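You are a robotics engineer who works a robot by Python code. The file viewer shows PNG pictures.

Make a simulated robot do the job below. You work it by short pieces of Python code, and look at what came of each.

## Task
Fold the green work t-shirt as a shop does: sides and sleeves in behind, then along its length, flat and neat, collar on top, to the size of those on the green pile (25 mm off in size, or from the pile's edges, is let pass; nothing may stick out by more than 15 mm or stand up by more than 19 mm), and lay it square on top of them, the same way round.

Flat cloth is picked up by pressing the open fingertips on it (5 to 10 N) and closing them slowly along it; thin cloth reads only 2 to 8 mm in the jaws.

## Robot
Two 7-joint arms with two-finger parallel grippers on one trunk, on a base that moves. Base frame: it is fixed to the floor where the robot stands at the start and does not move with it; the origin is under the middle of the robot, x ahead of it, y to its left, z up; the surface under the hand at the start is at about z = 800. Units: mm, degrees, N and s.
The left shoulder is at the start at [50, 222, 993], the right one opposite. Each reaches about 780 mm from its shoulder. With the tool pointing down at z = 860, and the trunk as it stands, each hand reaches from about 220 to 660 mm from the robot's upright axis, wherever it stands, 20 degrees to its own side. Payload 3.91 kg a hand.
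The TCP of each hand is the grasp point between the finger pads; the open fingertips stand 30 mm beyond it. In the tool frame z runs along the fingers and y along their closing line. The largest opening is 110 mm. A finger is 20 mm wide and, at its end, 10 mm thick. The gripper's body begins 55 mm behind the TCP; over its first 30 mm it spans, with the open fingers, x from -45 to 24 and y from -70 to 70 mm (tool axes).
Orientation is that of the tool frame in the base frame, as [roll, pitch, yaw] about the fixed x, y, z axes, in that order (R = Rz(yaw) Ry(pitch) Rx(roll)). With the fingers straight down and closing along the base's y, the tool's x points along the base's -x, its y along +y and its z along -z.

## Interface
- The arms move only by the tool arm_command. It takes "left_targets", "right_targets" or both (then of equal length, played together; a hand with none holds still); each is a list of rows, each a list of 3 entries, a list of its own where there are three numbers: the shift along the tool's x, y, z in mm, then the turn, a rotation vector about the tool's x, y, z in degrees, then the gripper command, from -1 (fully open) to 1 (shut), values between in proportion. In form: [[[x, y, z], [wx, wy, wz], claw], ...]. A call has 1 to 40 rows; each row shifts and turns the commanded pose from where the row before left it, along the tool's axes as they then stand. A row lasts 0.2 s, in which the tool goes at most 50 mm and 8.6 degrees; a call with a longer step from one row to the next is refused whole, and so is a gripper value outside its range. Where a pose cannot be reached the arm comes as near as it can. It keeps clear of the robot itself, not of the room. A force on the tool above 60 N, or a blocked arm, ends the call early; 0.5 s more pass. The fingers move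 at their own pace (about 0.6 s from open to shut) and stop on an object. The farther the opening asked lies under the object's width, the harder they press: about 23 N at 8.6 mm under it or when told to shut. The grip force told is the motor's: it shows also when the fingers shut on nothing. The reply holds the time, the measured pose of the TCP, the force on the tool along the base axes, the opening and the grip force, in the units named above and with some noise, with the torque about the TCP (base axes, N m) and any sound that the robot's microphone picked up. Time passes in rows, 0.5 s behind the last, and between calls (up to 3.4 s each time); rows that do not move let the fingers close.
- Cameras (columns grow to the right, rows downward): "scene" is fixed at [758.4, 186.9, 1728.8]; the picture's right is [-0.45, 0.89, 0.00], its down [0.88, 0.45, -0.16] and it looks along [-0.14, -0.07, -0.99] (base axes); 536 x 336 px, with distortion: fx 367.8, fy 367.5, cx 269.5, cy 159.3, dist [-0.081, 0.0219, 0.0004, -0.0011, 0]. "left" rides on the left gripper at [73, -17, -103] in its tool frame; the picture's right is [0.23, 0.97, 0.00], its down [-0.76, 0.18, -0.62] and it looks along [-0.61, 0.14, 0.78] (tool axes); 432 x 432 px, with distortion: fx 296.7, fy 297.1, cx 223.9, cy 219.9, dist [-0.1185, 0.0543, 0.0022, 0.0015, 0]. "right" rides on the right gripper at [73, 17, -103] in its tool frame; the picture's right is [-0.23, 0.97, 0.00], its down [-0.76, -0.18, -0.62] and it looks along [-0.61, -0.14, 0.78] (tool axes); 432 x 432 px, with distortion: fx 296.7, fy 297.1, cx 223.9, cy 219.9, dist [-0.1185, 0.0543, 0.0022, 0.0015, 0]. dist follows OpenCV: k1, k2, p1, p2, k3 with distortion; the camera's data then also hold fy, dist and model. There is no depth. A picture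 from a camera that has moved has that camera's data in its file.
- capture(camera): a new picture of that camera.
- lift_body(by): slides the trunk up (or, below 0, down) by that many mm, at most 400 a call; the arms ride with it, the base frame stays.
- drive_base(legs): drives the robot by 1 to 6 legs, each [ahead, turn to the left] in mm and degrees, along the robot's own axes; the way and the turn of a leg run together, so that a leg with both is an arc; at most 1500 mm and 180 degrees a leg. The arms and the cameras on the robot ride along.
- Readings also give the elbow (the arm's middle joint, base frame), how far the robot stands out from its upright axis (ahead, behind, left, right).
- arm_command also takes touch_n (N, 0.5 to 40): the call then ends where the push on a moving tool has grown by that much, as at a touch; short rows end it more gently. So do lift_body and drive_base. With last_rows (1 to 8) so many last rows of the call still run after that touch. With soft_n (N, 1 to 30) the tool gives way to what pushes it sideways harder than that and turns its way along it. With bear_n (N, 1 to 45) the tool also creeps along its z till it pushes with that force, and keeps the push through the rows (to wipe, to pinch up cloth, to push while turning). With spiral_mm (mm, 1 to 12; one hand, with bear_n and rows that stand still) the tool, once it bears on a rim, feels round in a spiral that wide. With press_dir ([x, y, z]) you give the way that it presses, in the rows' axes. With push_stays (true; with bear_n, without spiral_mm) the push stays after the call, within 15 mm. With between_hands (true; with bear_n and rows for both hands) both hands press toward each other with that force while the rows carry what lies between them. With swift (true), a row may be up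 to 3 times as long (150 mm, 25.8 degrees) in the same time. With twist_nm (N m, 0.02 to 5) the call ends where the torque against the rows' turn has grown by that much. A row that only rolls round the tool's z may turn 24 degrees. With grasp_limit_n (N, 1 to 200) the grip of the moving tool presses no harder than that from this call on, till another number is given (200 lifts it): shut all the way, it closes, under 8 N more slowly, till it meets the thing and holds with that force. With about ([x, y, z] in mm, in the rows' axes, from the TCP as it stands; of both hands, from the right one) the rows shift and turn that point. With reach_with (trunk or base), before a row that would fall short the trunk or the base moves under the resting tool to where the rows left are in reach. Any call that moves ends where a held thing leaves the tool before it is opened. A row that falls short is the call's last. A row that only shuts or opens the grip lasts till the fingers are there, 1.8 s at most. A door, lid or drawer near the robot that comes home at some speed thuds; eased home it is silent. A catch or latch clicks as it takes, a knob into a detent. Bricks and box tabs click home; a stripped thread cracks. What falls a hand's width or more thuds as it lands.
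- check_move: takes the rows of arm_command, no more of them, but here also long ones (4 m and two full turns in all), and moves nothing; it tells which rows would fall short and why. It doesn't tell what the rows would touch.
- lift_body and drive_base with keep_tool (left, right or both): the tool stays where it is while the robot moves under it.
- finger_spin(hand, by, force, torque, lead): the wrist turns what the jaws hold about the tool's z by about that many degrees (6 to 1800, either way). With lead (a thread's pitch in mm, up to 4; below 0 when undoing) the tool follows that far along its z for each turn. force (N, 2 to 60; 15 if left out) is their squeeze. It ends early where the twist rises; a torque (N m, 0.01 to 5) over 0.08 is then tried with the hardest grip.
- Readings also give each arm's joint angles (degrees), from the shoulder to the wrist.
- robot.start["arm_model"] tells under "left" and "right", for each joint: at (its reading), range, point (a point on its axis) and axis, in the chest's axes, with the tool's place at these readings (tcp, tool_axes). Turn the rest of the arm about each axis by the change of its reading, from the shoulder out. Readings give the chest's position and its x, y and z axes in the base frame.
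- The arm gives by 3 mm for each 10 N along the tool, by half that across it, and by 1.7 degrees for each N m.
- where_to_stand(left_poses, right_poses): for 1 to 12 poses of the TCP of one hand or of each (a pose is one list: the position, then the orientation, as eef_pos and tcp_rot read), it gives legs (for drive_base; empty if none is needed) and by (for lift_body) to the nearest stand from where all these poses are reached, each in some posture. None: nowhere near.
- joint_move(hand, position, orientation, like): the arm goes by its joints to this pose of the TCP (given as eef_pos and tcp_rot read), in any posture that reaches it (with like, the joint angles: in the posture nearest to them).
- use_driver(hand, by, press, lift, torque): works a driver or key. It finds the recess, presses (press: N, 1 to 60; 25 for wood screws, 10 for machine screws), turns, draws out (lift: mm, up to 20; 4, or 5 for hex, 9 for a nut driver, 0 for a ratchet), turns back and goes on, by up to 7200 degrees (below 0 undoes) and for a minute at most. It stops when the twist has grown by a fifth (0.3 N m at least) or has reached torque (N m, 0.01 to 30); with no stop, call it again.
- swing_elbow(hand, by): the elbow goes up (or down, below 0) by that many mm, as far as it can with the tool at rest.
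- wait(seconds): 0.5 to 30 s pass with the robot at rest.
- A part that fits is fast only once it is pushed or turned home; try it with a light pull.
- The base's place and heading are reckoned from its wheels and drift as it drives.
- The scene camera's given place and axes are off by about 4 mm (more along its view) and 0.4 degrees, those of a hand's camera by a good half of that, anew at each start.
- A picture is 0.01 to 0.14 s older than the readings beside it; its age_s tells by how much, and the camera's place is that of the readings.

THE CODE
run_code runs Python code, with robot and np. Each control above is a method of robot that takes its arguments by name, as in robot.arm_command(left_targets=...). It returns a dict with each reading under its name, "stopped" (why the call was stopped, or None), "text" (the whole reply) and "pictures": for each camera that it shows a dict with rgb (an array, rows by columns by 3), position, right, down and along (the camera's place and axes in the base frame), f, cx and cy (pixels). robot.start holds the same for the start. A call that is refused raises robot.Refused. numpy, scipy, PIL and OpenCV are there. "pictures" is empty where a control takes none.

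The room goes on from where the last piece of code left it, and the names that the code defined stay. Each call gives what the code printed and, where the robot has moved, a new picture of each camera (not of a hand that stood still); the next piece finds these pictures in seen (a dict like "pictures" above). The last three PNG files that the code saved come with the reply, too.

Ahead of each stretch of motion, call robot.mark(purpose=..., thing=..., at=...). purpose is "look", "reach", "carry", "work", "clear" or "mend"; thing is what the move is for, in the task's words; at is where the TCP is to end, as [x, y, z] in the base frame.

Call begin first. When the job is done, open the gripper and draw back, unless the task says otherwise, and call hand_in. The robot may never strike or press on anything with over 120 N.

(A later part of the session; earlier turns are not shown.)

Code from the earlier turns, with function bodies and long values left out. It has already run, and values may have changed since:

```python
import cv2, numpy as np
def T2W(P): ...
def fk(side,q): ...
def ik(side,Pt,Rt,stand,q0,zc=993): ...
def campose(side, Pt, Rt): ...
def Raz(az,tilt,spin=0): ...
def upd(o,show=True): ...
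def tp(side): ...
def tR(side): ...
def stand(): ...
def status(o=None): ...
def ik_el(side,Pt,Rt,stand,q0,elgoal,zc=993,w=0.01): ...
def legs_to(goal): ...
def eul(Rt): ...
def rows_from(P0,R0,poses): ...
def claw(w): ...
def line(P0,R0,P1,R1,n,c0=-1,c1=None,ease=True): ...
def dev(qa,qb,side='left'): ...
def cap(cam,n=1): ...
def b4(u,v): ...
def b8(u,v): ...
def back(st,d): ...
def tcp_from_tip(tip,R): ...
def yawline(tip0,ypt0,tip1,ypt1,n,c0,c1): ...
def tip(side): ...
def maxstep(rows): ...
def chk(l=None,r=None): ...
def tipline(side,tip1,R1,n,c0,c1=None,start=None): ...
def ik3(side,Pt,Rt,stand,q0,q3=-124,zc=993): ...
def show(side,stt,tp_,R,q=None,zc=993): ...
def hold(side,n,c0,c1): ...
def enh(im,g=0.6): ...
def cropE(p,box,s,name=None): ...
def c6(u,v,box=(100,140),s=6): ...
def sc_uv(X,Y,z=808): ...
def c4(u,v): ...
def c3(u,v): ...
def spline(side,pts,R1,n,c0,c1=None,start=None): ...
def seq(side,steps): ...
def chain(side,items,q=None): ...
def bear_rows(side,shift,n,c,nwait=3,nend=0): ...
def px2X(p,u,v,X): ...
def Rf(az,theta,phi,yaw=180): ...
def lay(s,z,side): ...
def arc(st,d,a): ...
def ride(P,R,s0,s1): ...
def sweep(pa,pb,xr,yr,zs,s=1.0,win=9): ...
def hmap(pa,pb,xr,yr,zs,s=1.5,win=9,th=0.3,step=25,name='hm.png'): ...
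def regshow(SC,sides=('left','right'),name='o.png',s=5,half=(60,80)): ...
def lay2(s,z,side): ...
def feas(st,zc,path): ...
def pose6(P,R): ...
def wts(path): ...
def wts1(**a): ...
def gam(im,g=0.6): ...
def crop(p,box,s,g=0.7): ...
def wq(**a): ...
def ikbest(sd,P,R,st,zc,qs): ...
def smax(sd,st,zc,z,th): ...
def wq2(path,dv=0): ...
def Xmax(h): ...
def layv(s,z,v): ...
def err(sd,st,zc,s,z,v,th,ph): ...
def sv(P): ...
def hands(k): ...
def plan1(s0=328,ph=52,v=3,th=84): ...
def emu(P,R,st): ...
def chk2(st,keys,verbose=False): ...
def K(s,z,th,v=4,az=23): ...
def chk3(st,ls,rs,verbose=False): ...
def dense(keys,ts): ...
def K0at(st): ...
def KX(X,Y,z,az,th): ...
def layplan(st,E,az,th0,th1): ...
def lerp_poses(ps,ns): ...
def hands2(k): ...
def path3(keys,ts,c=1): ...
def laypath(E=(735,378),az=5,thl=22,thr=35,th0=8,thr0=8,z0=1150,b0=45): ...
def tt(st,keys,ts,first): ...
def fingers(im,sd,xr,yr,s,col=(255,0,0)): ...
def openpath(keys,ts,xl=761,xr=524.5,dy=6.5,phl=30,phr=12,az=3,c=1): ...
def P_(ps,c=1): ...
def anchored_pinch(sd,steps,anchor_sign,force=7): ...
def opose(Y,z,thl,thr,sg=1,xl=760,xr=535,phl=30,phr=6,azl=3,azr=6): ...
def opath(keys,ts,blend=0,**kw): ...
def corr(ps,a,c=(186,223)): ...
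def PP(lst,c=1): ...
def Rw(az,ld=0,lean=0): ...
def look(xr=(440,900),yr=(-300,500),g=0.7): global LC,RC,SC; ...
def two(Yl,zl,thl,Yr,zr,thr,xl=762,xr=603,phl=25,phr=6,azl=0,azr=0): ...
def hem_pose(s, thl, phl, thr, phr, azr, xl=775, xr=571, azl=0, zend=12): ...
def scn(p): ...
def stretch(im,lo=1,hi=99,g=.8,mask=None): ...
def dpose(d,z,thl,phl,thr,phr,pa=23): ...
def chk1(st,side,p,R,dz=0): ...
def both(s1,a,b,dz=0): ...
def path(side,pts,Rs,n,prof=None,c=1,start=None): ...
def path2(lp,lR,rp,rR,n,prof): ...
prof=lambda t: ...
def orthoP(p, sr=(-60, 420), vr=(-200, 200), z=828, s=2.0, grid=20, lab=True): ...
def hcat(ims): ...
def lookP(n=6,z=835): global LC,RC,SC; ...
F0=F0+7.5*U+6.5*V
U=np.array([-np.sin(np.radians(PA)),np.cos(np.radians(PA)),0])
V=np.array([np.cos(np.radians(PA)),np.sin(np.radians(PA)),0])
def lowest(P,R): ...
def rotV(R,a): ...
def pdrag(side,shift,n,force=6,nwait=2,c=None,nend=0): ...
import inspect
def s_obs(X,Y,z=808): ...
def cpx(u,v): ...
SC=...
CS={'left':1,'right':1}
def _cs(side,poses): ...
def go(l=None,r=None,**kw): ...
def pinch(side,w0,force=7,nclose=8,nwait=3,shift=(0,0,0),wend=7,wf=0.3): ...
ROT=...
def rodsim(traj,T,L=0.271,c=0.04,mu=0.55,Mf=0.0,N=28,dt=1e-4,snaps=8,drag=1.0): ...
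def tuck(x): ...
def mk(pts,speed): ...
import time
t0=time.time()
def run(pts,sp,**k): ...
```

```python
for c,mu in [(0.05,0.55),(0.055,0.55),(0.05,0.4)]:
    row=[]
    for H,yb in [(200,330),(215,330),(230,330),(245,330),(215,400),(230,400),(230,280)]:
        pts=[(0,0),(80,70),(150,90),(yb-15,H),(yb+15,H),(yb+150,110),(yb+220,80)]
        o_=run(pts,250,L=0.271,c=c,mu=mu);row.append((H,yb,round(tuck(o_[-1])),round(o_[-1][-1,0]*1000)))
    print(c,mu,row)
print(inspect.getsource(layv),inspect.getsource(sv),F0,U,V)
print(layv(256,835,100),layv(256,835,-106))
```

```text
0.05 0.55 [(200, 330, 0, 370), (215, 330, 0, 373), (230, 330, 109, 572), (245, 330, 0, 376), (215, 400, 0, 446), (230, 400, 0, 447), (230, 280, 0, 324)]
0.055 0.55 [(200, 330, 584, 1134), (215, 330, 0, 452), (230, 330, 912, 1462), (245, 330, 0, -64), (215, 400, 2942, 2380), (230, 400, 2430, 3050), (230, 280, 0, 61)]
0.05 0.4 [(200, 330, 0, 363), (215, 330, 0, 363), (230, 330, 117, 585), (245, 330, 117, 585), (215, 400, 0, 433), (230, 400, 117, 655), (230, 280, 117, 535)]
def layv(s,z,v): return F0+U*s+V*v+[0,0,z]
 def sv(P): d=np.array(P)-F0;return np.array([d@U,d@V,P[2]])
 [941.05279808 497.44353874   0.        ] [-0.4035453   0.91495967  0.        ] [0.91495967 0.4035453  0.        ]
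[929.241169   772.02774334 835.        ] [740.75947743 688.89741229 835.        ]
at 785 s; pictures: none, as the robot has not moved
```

```python
def grips(C,psi,z,half=103):
    n=np.array([np.sin(np.radians(psi)),-np.cos(np.radians(psi)),0]);C=np.array([C[0],C[1],z],float)
    return C+half*n,C-half*n
key=[((712,200),90,910,Rw(0,-70,30),Rw(0,60,12)),
     ((765,320),94,1030,Rw(4,-35,30),Rw(6,45,18)),
     ((820,430),101,1020,Rw(11,-8,42),Rw(14,50,30)),
     ((862,545),109,975,Rw(19,12,52),Rw(26,62,42)),
     (layv(170,0,-3)[:2],113.8,940,Rw(23,22,54),Rw(36,72,50)),
     (layv(254,0,-3)[:2],113.8,872,Rw(23,32,53),Rw(42,80,55))]
for stt in [(302,219,21),(310,219,18),(318,219,15),(296,219,21)]:
    print(stt,Xmax(stt[2]).round(),[both(np.array(stt,float),(grips(C,p,z)[0],Rl),(grips(C,p,z)[1],Rr)) for C,p,z,Rl,Rr in key])
C,p,z,Rl,Rr=key[0]
for h,x in [(-40,269),(-25,278),(-10,288),(5,298),(18,308)]:
    print(h,[both(np.array([x,217,h],float),(grips(C,p,z)[0],a),(grips(C,p,z)[1],b)) for a,b in [(Rl,Rr),(Rw(0,-70,20),Rw(0,90,20)),(Rw(0,-60,36),Rw(0,120,15))]])
```

```text
(302, 219, 21) 307.0 ['r4(t 4 at its e)', 'ok', 'ok', 'ok', 'ok', 'ok']
(310, 219, 18) 314.0 ['ok', 'ok', 'ok', 'ok', 'ok', 'ok']
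(318, 219, 15) 321.0 ['ok', 'ok', 'ok', 'ok', 'ok', 'r20(t 2 at its e)']
(296, 219, 21) 307.0 ['ok', 'ok', 'ok', 'ok', 'ok', 'ok']
-40 ['ok', 'ok', 'ok']
-25 ['ok', 'ok', 'ok']
-10 ['ok', 'ok', 'ok']
5 ['ok', 'ok', 'ok']
18 ['ok', 'ok', 'ok']
at 785 s; pictures: scene
```

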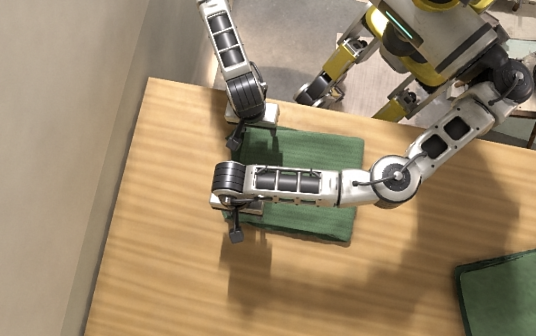

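```python
def pinchLR(wl,wr,shl,shr,force=7,nclose=7,nwait=5,wend=5,wf=0.3):
    d=tR('left').T@np.array([0,0,-1.])+tR('right').T@np.array([0,0,-1.]);d/=np.linalg.norm(d);a={}
    for sd,w0,sh in(('left',wl,shl),('right',wr,shr)):
        s=tR(sd).T@np.array(sh,float);rows=[[[0,0,0],[0,0,0],claw(w0)] for _ in range(nwait)];wp=w0
        for i in range(nclose):
            w=max(wf,w0*(1-(i+1)/nclose));f=(max(wp,wend)-max(w,wend))/(w0-wend);wp=w
            rows.append([(s*f).round(3).tolist(),[0,0,0],claw(w)])
        a[sd+'_targets']=rows+[[[0,0,0],[0,0,0],claw(wf)]]*2;CS[sd]=claw(wf)
    o=upd(robot.arm_command(**a,bear_n=force,press_dir=d.round(4).tolist()));print(tip('left').round(1),tip('right').round(1));return o
Rl=Rf(0,6,14);Rr=Rf(0,6,6)
l=seq('left',[((765,-147,830),Rl,2,61),((765,-148.5,811),Rl,2,61)])
r=seq('right',[((559,-151,830),Rr,2,65),((559,-152.5,811),Rr,2,65)])
ok=chk(l,r)
robot.mark(purpose='reach',thing='green t-shirt, shoulders and hem',at=T2W(l[-1][0]).tolist())
if ok:
    go(l,r);pinchLR(61,65,(0,13,0),(1,15,0),force=8,nclose=9,nwait=6,wend=9);look((440,900),(-300,400))
```

```text
L (np.float64(21.9), np.float64(0.25))
R (np.float64(21.2), np.float64(0.9))
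every row is in reach
stopped: None t 786.8
  left [ 757.4 -150.8  840.3] F [ 1.1 -0.6  0.6] w 62.0 gf 0.6 elb [ 587.   90. 1048.] q [  85.  -18.  -95.   10.   77.  -85. -111.]
  right [ 556.1 -154.9  841. ] F [ 0.4  2.1 -0.9] w 66.3 gf 0.1 elb [ 263. -264. 1046.] q [ 84.  33. -90.  95. -92.  79.  22.]
  stand [269.1 215.9 -40.5] chest [195.9, 282.5, 1072.9]
stopped: None t 790.5
  left [ 757.4 -138.3  838.7] F [ 1.8 -3.2  8.1] w 7.4 gf 19.4 elb [ 633.  119. 1049.] q [  86.   -8.  -94.   30.   76.  -87. -102.]
  right [ 556.3 -141.2  838.4] F [0.7 0.2 7.3] w 8.2 gf 17.9 elb [ 267. -262. 1044.] q [ 84.  32. -90.  97. -93.  79.  24.]
  stand [269.1 215.8 -40.5] chest [195.2, 282.7, 1072.8]
[ 764.7 -135.4  809.8] [ 559.4 -138.   808.7]
at 790 s; pictures: scene, right, left, b.png, a.png
```

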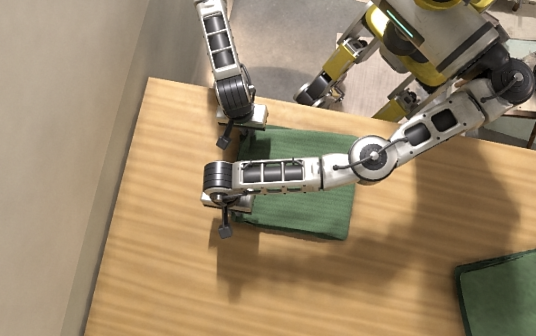

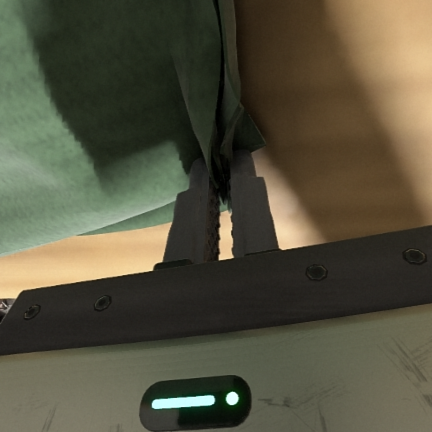

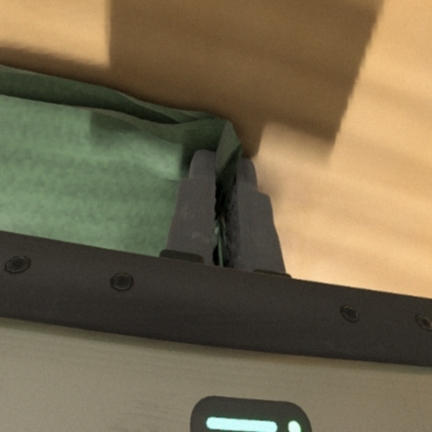

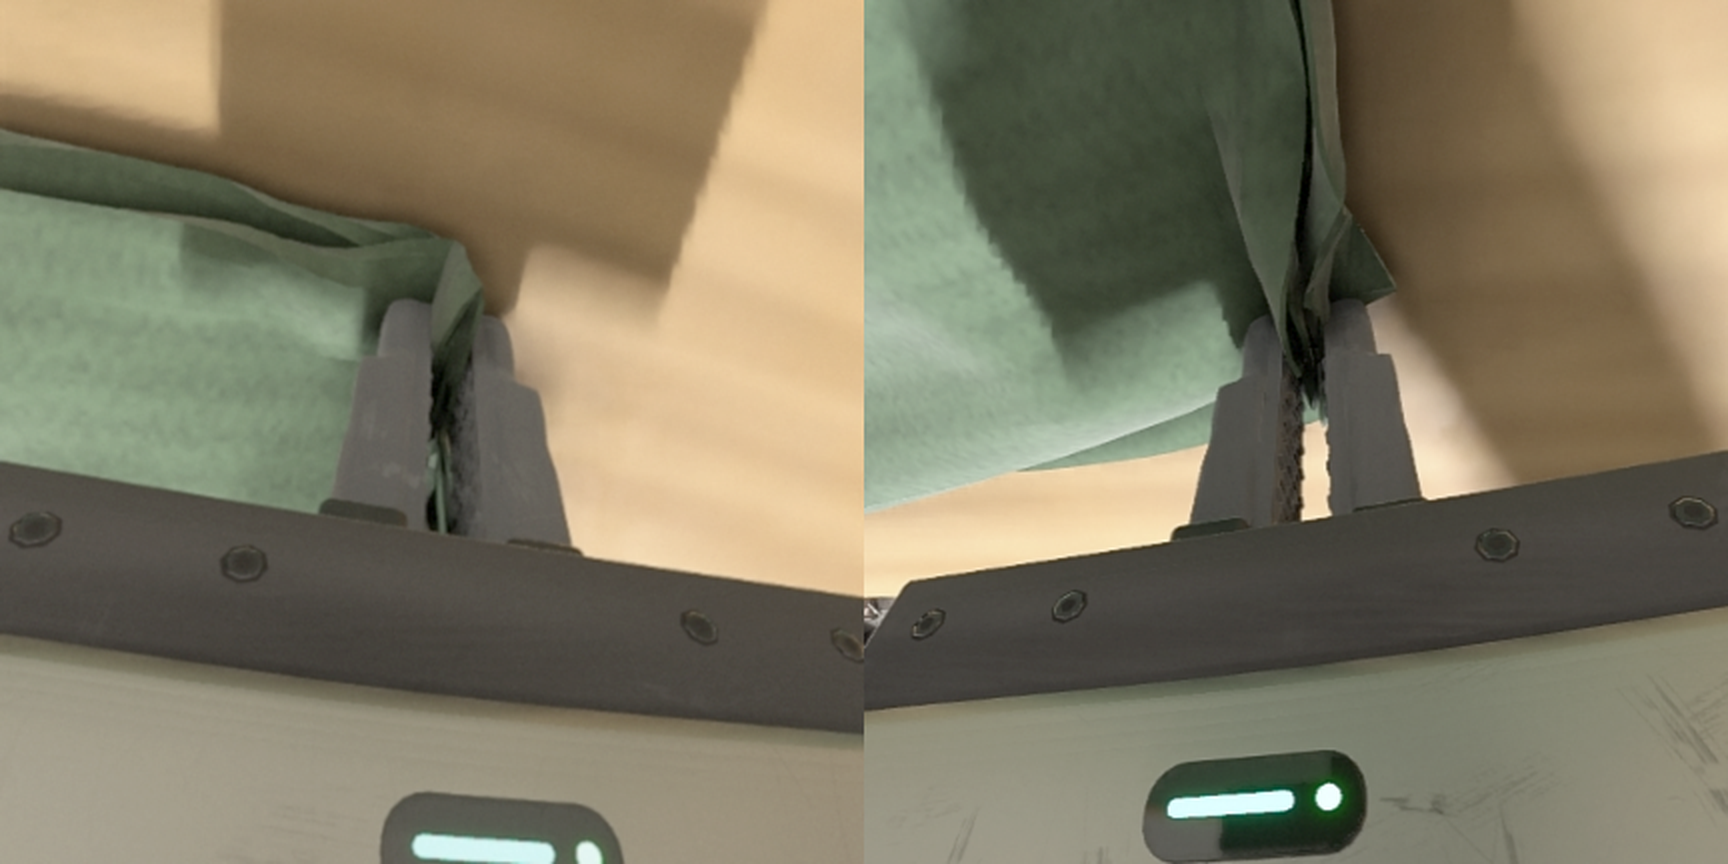

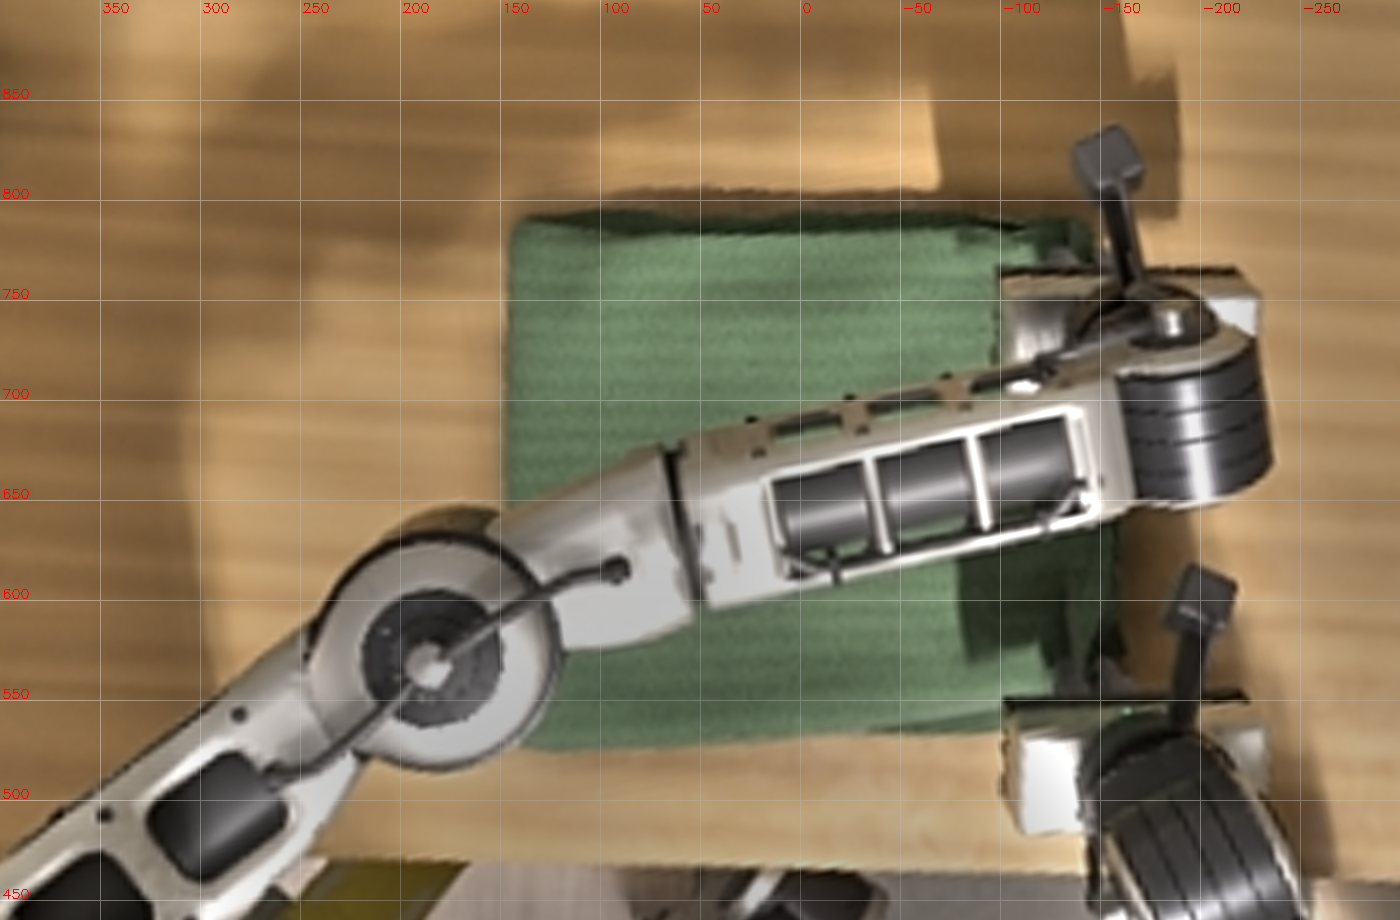

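```python
l=spline('left',[(765,-112,845),(765,-45,905),(766,30,932)],Rw(0,-50,16),9,1)
r=spline('right',[(559,-115,845),(559,-47,905),(560,28,932)],Rw(0,40,6),9,1)
ok=chk(l,r)
robot.mark(purpose='work',thing='green t-shirt, turn over',at=T2W(l[-1][0]).tolist())
if ok: o=go(l,r);look((440,900),(-300,400))
```

```text
L (np.float64(29.3), np.float64(2.45))
R (np.float64(28.7), np.float64(0.36))
every row is in reach
stopped: None t 792.8
  left [761.1  36.8 957.2] F [ 0.9 -0.5 -0.2] w 7.0 gf 18.7 elb [ 747.  360. 1091.] q [ 94.  45. -83. 102.  83. -89. -83.]
  right [558.2  26.1 958.4] F [-0.3  1.1 -1.1] w 7.4 gf 16.3 elb [ 358. -206. 1111.] q [ 97.  12. -83. 104. -82.  91.  54.]
  stand [269.1 215.8 -40.5] chest [195.9, 282.4, 1071.5]
at 793 s; pictures: scene, right, left, b.png, a.png
```

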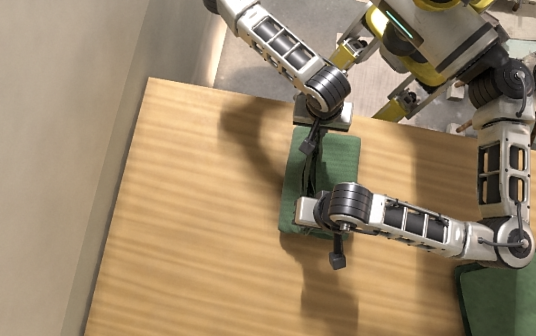

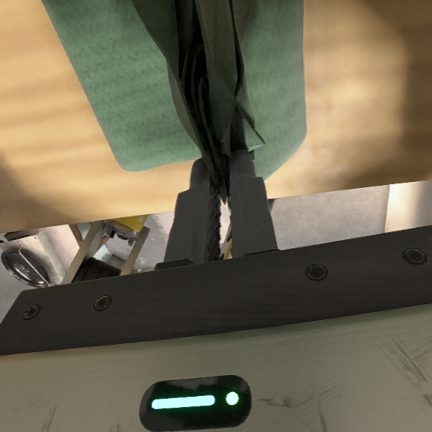

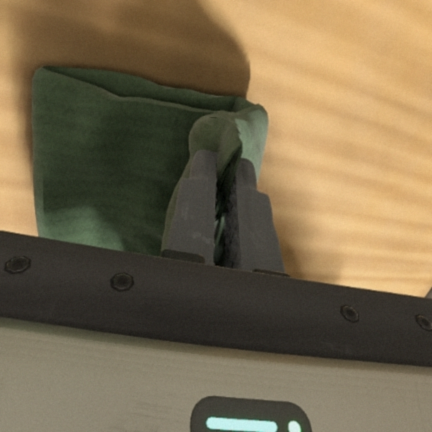

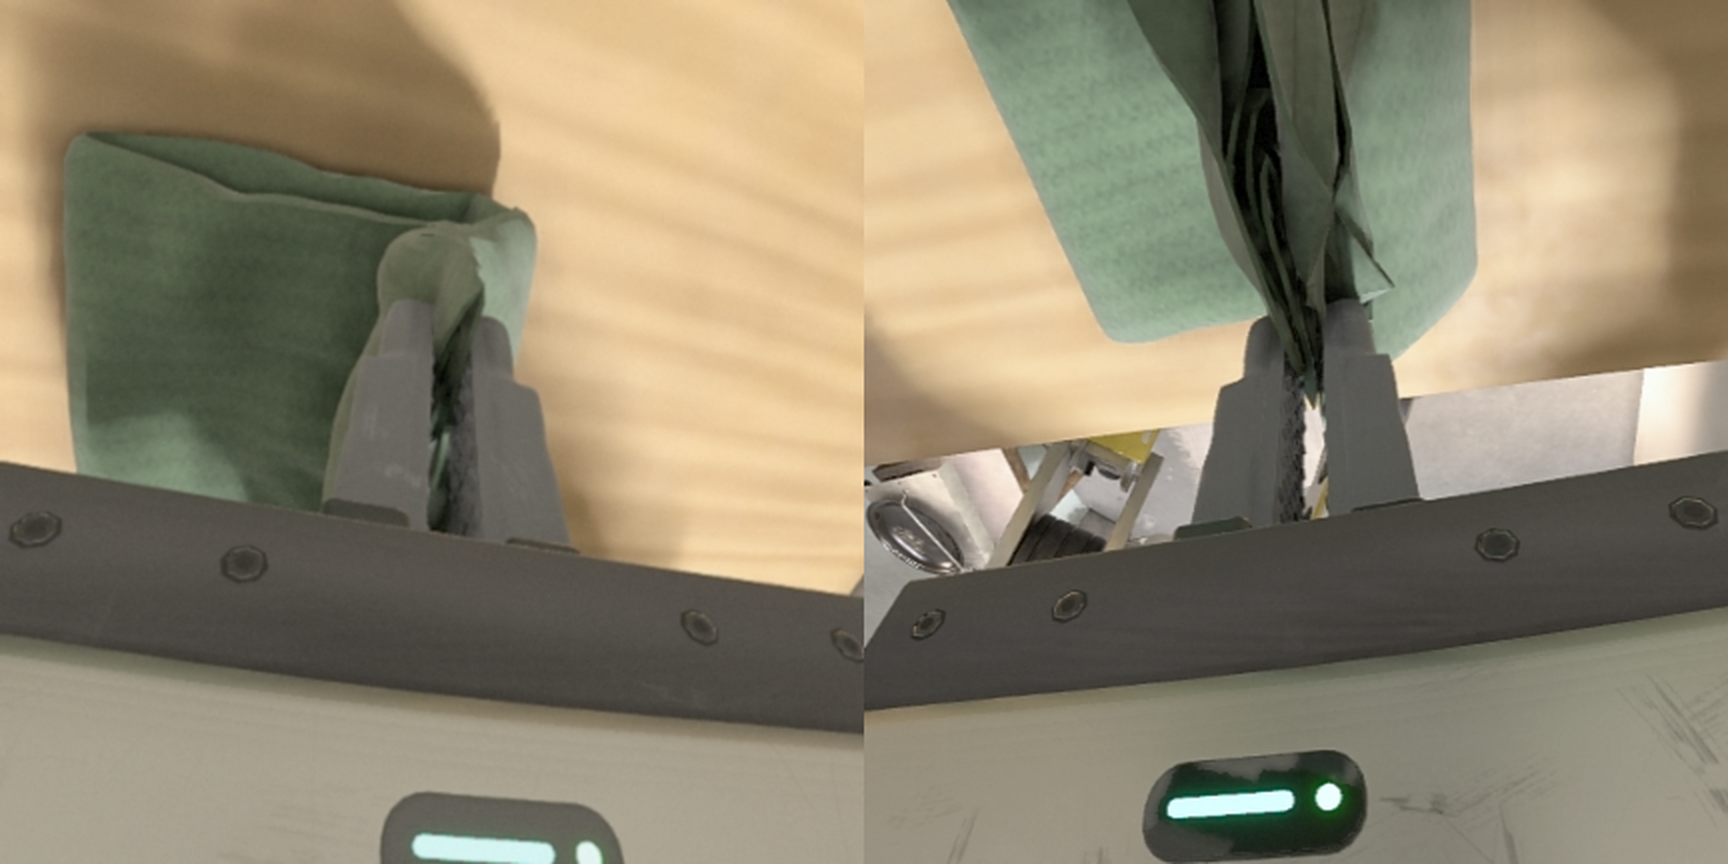

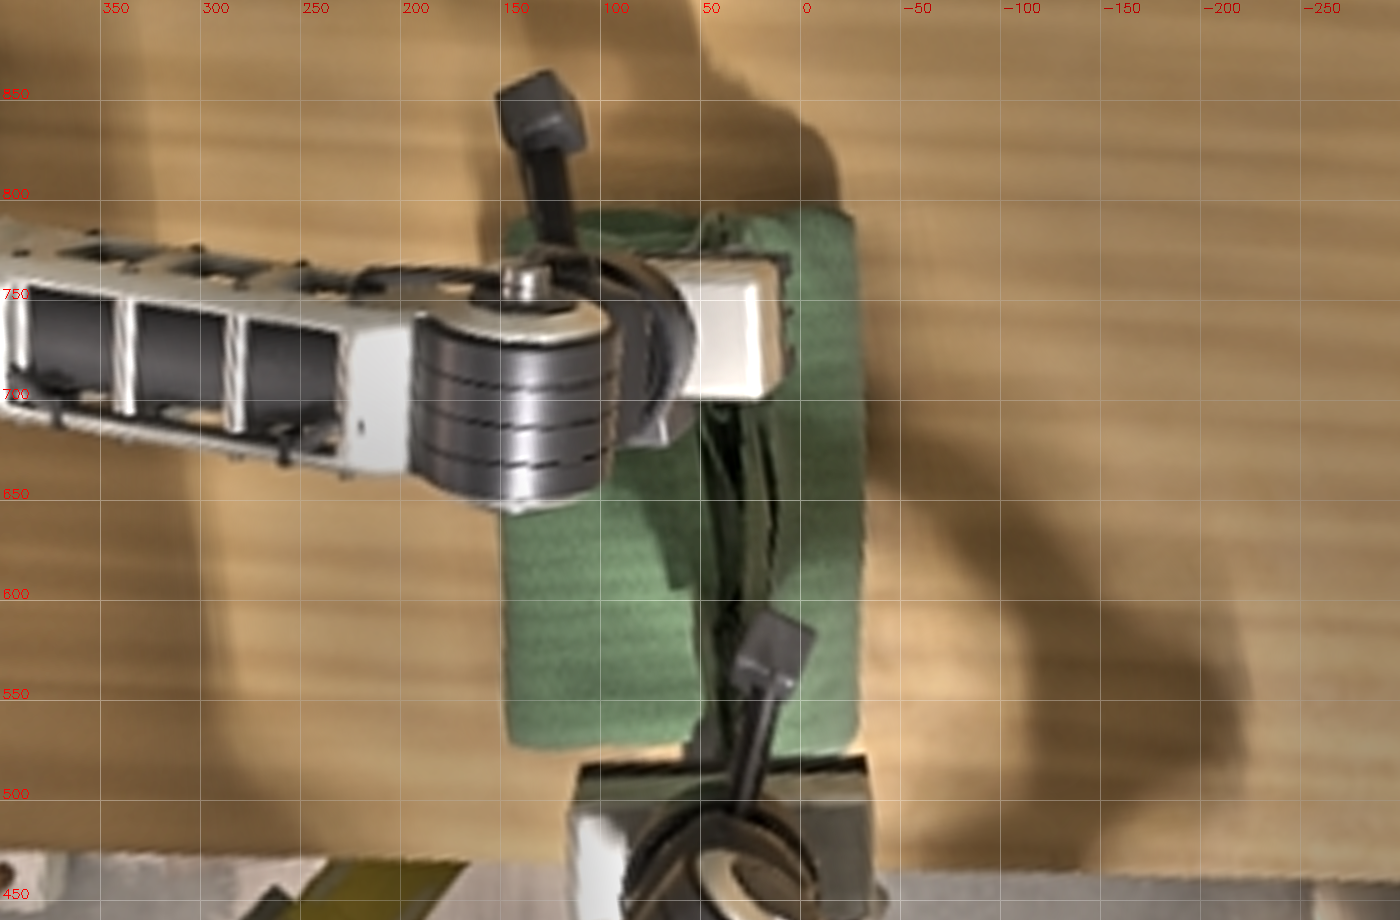

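```python
l=spline('left',[(776,115,936),(800,200,930)],Rw(0,-68,28),7,1)
r=spline('right',[(571,113,936),(595,198,930)],Rw(0,80,12),7,1)
ok=chk(l,r)
robot.mark(purpose='work',thing='green t-shirt, turn over',at=T2W(l[-1][0]).tolist())
if ok: o=go(l,r);look((440,900),(-200,500))
a=(tip('left'),tR('left'));b=(tip('right'),tR('right'))
for h,x in [(-25,272),(-10,275),(5,283),(19,300),(21,303)]: print(h,both(np.array([x,215,h],float),a,b))
```

```text
L (np.float64(30.7), np.float64(2.41))
R (np.float64(29.0), np.float64(1.36))
every row is in reach
stopped: None t 797.4
  left [795.3 212.4 955.3] F [ 1.4 -2.2 -0.8] w 7.0 gf 18.1 elb [ 662.  563. 1075.] q [  86.   89.  -76.  121.   93.  -71. -106.]
  right [592.9 192.3 958. ] F [-0.7 -0.3  1.3] w 7.4 gf 16.0 elb [ 437.  -90. 1109.] q [ 97. -16. -82.  87. -80.  85.  62.]
  stand [269.1 215.8 -40.5] chest [196.0, 282.2, 1071.5]
-25 ok
-10 ok
5 ok
19 ok
21 ok
at 799 s; pictures: scene, right, left, b.png, a.png
```

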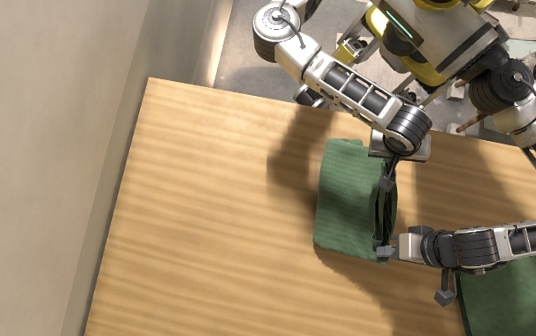

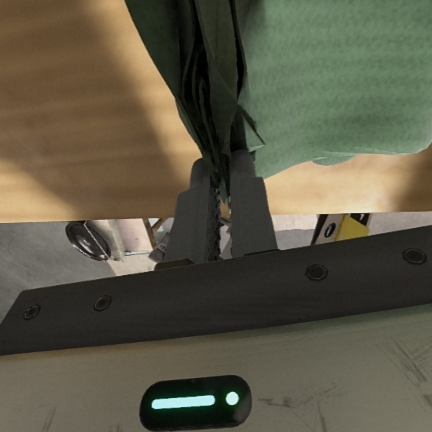

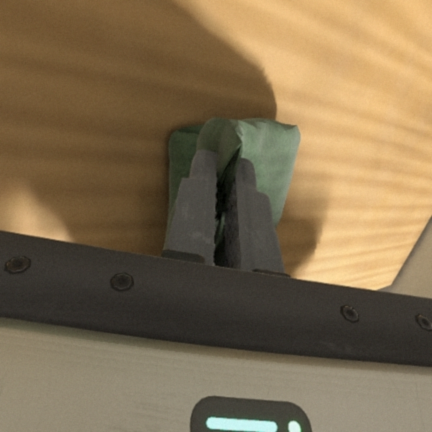

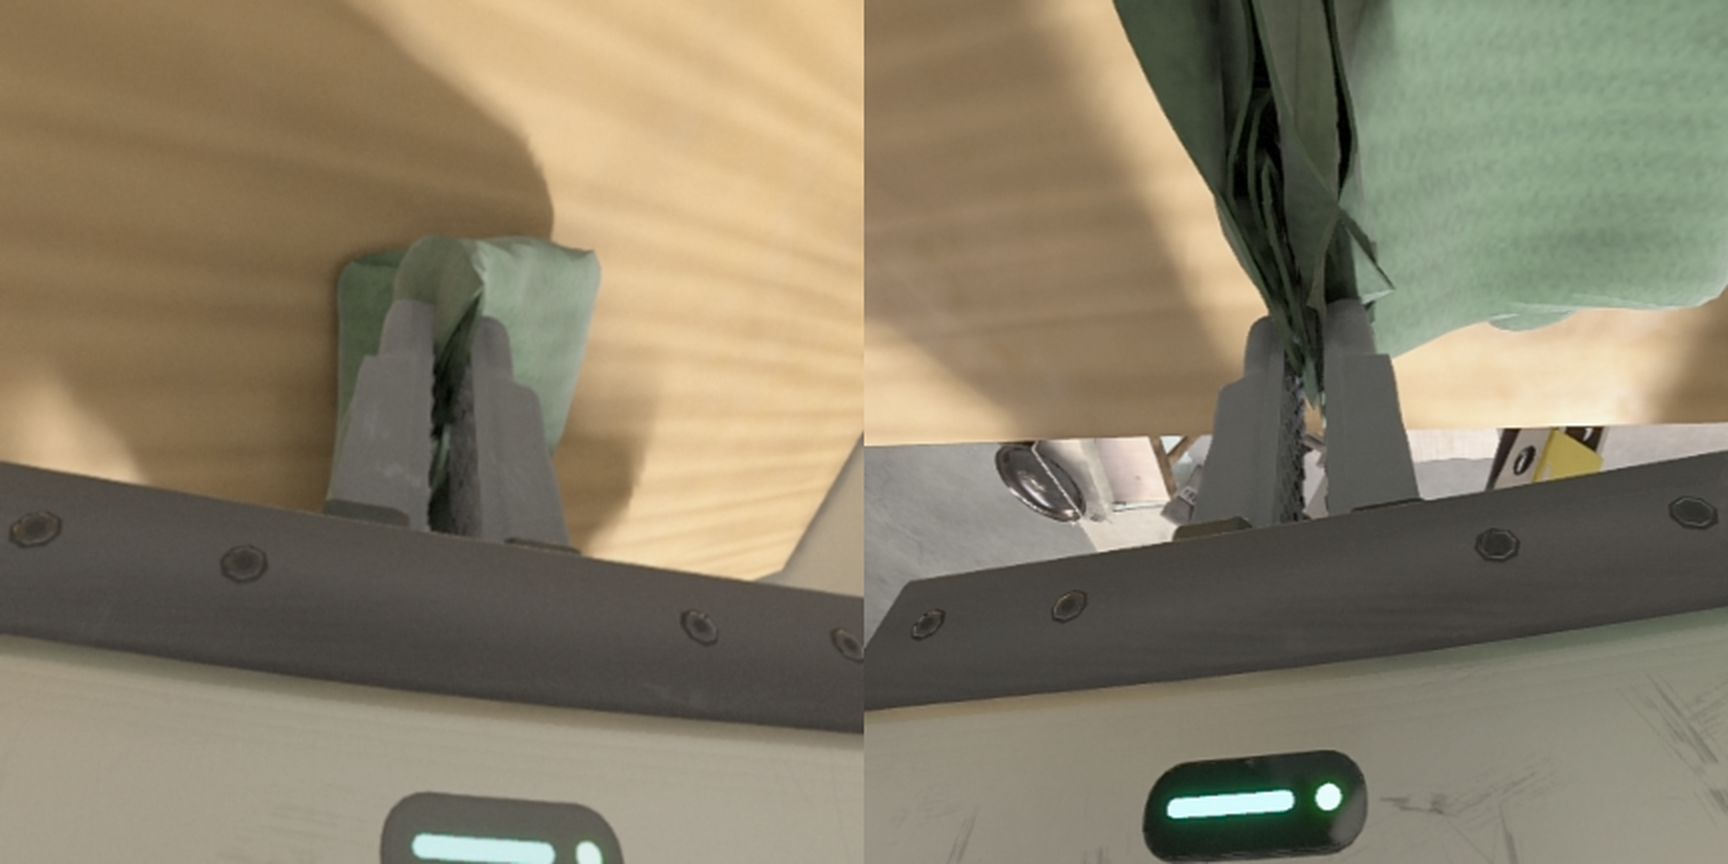

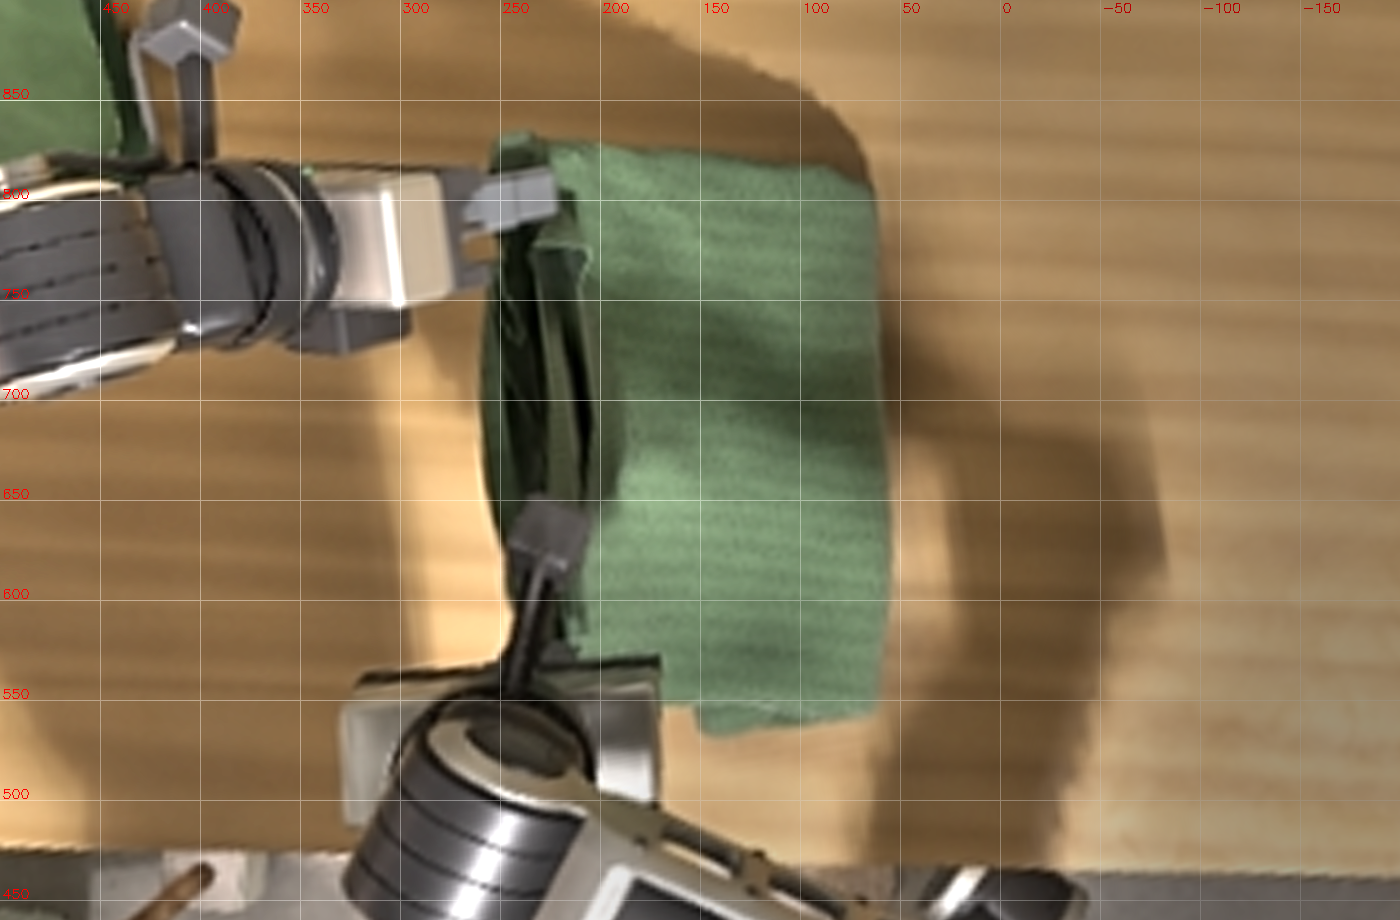

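```python
h0=stand()[2];print(arc(arc(stand(),8,38),24,19))
robot.mark(purpose='carry',thing='green t-shirt',at=T2W(tp('left')).tolist())
o=upd(robot.drive_base(legs=[[8,38],[24,19]],keep_tool='both'));ROT+=0.038*(stand()[2]-h0);print(ROT,tip('left').round(1),tip('right').round(1))
look((500,1000),(0,800));regshow(SC)
```

```text
(np.float64(300.1091765988142), np.float64(215.82778413343786), 16.5)
stopped: None t 808.5
  left [795.6 230.  955.8] F [ 0.7  2.1 -0.8] w 7.0 gf 17.7 elb [ 565.  520. 1078.] q [  90.    0.  -80.   70.   94.  -72. -128.]
  right [593.8 202.7 958.2] F [-0.9 -0.4  0.1] w 7.4 gf 16.3 elb [ 682. -107. 1109.] q [ 98.  47. -80. 140. -80.  86. 111.]
  stand [297.6 216.6  18.3] chest [226.1, 291.8, 1074.3]
1.1348 [801.3 217.  929.3] [594.7 208.7 928.8]
at 809 s; pictures: scene, right, left, b.png, a.png, o.png
```

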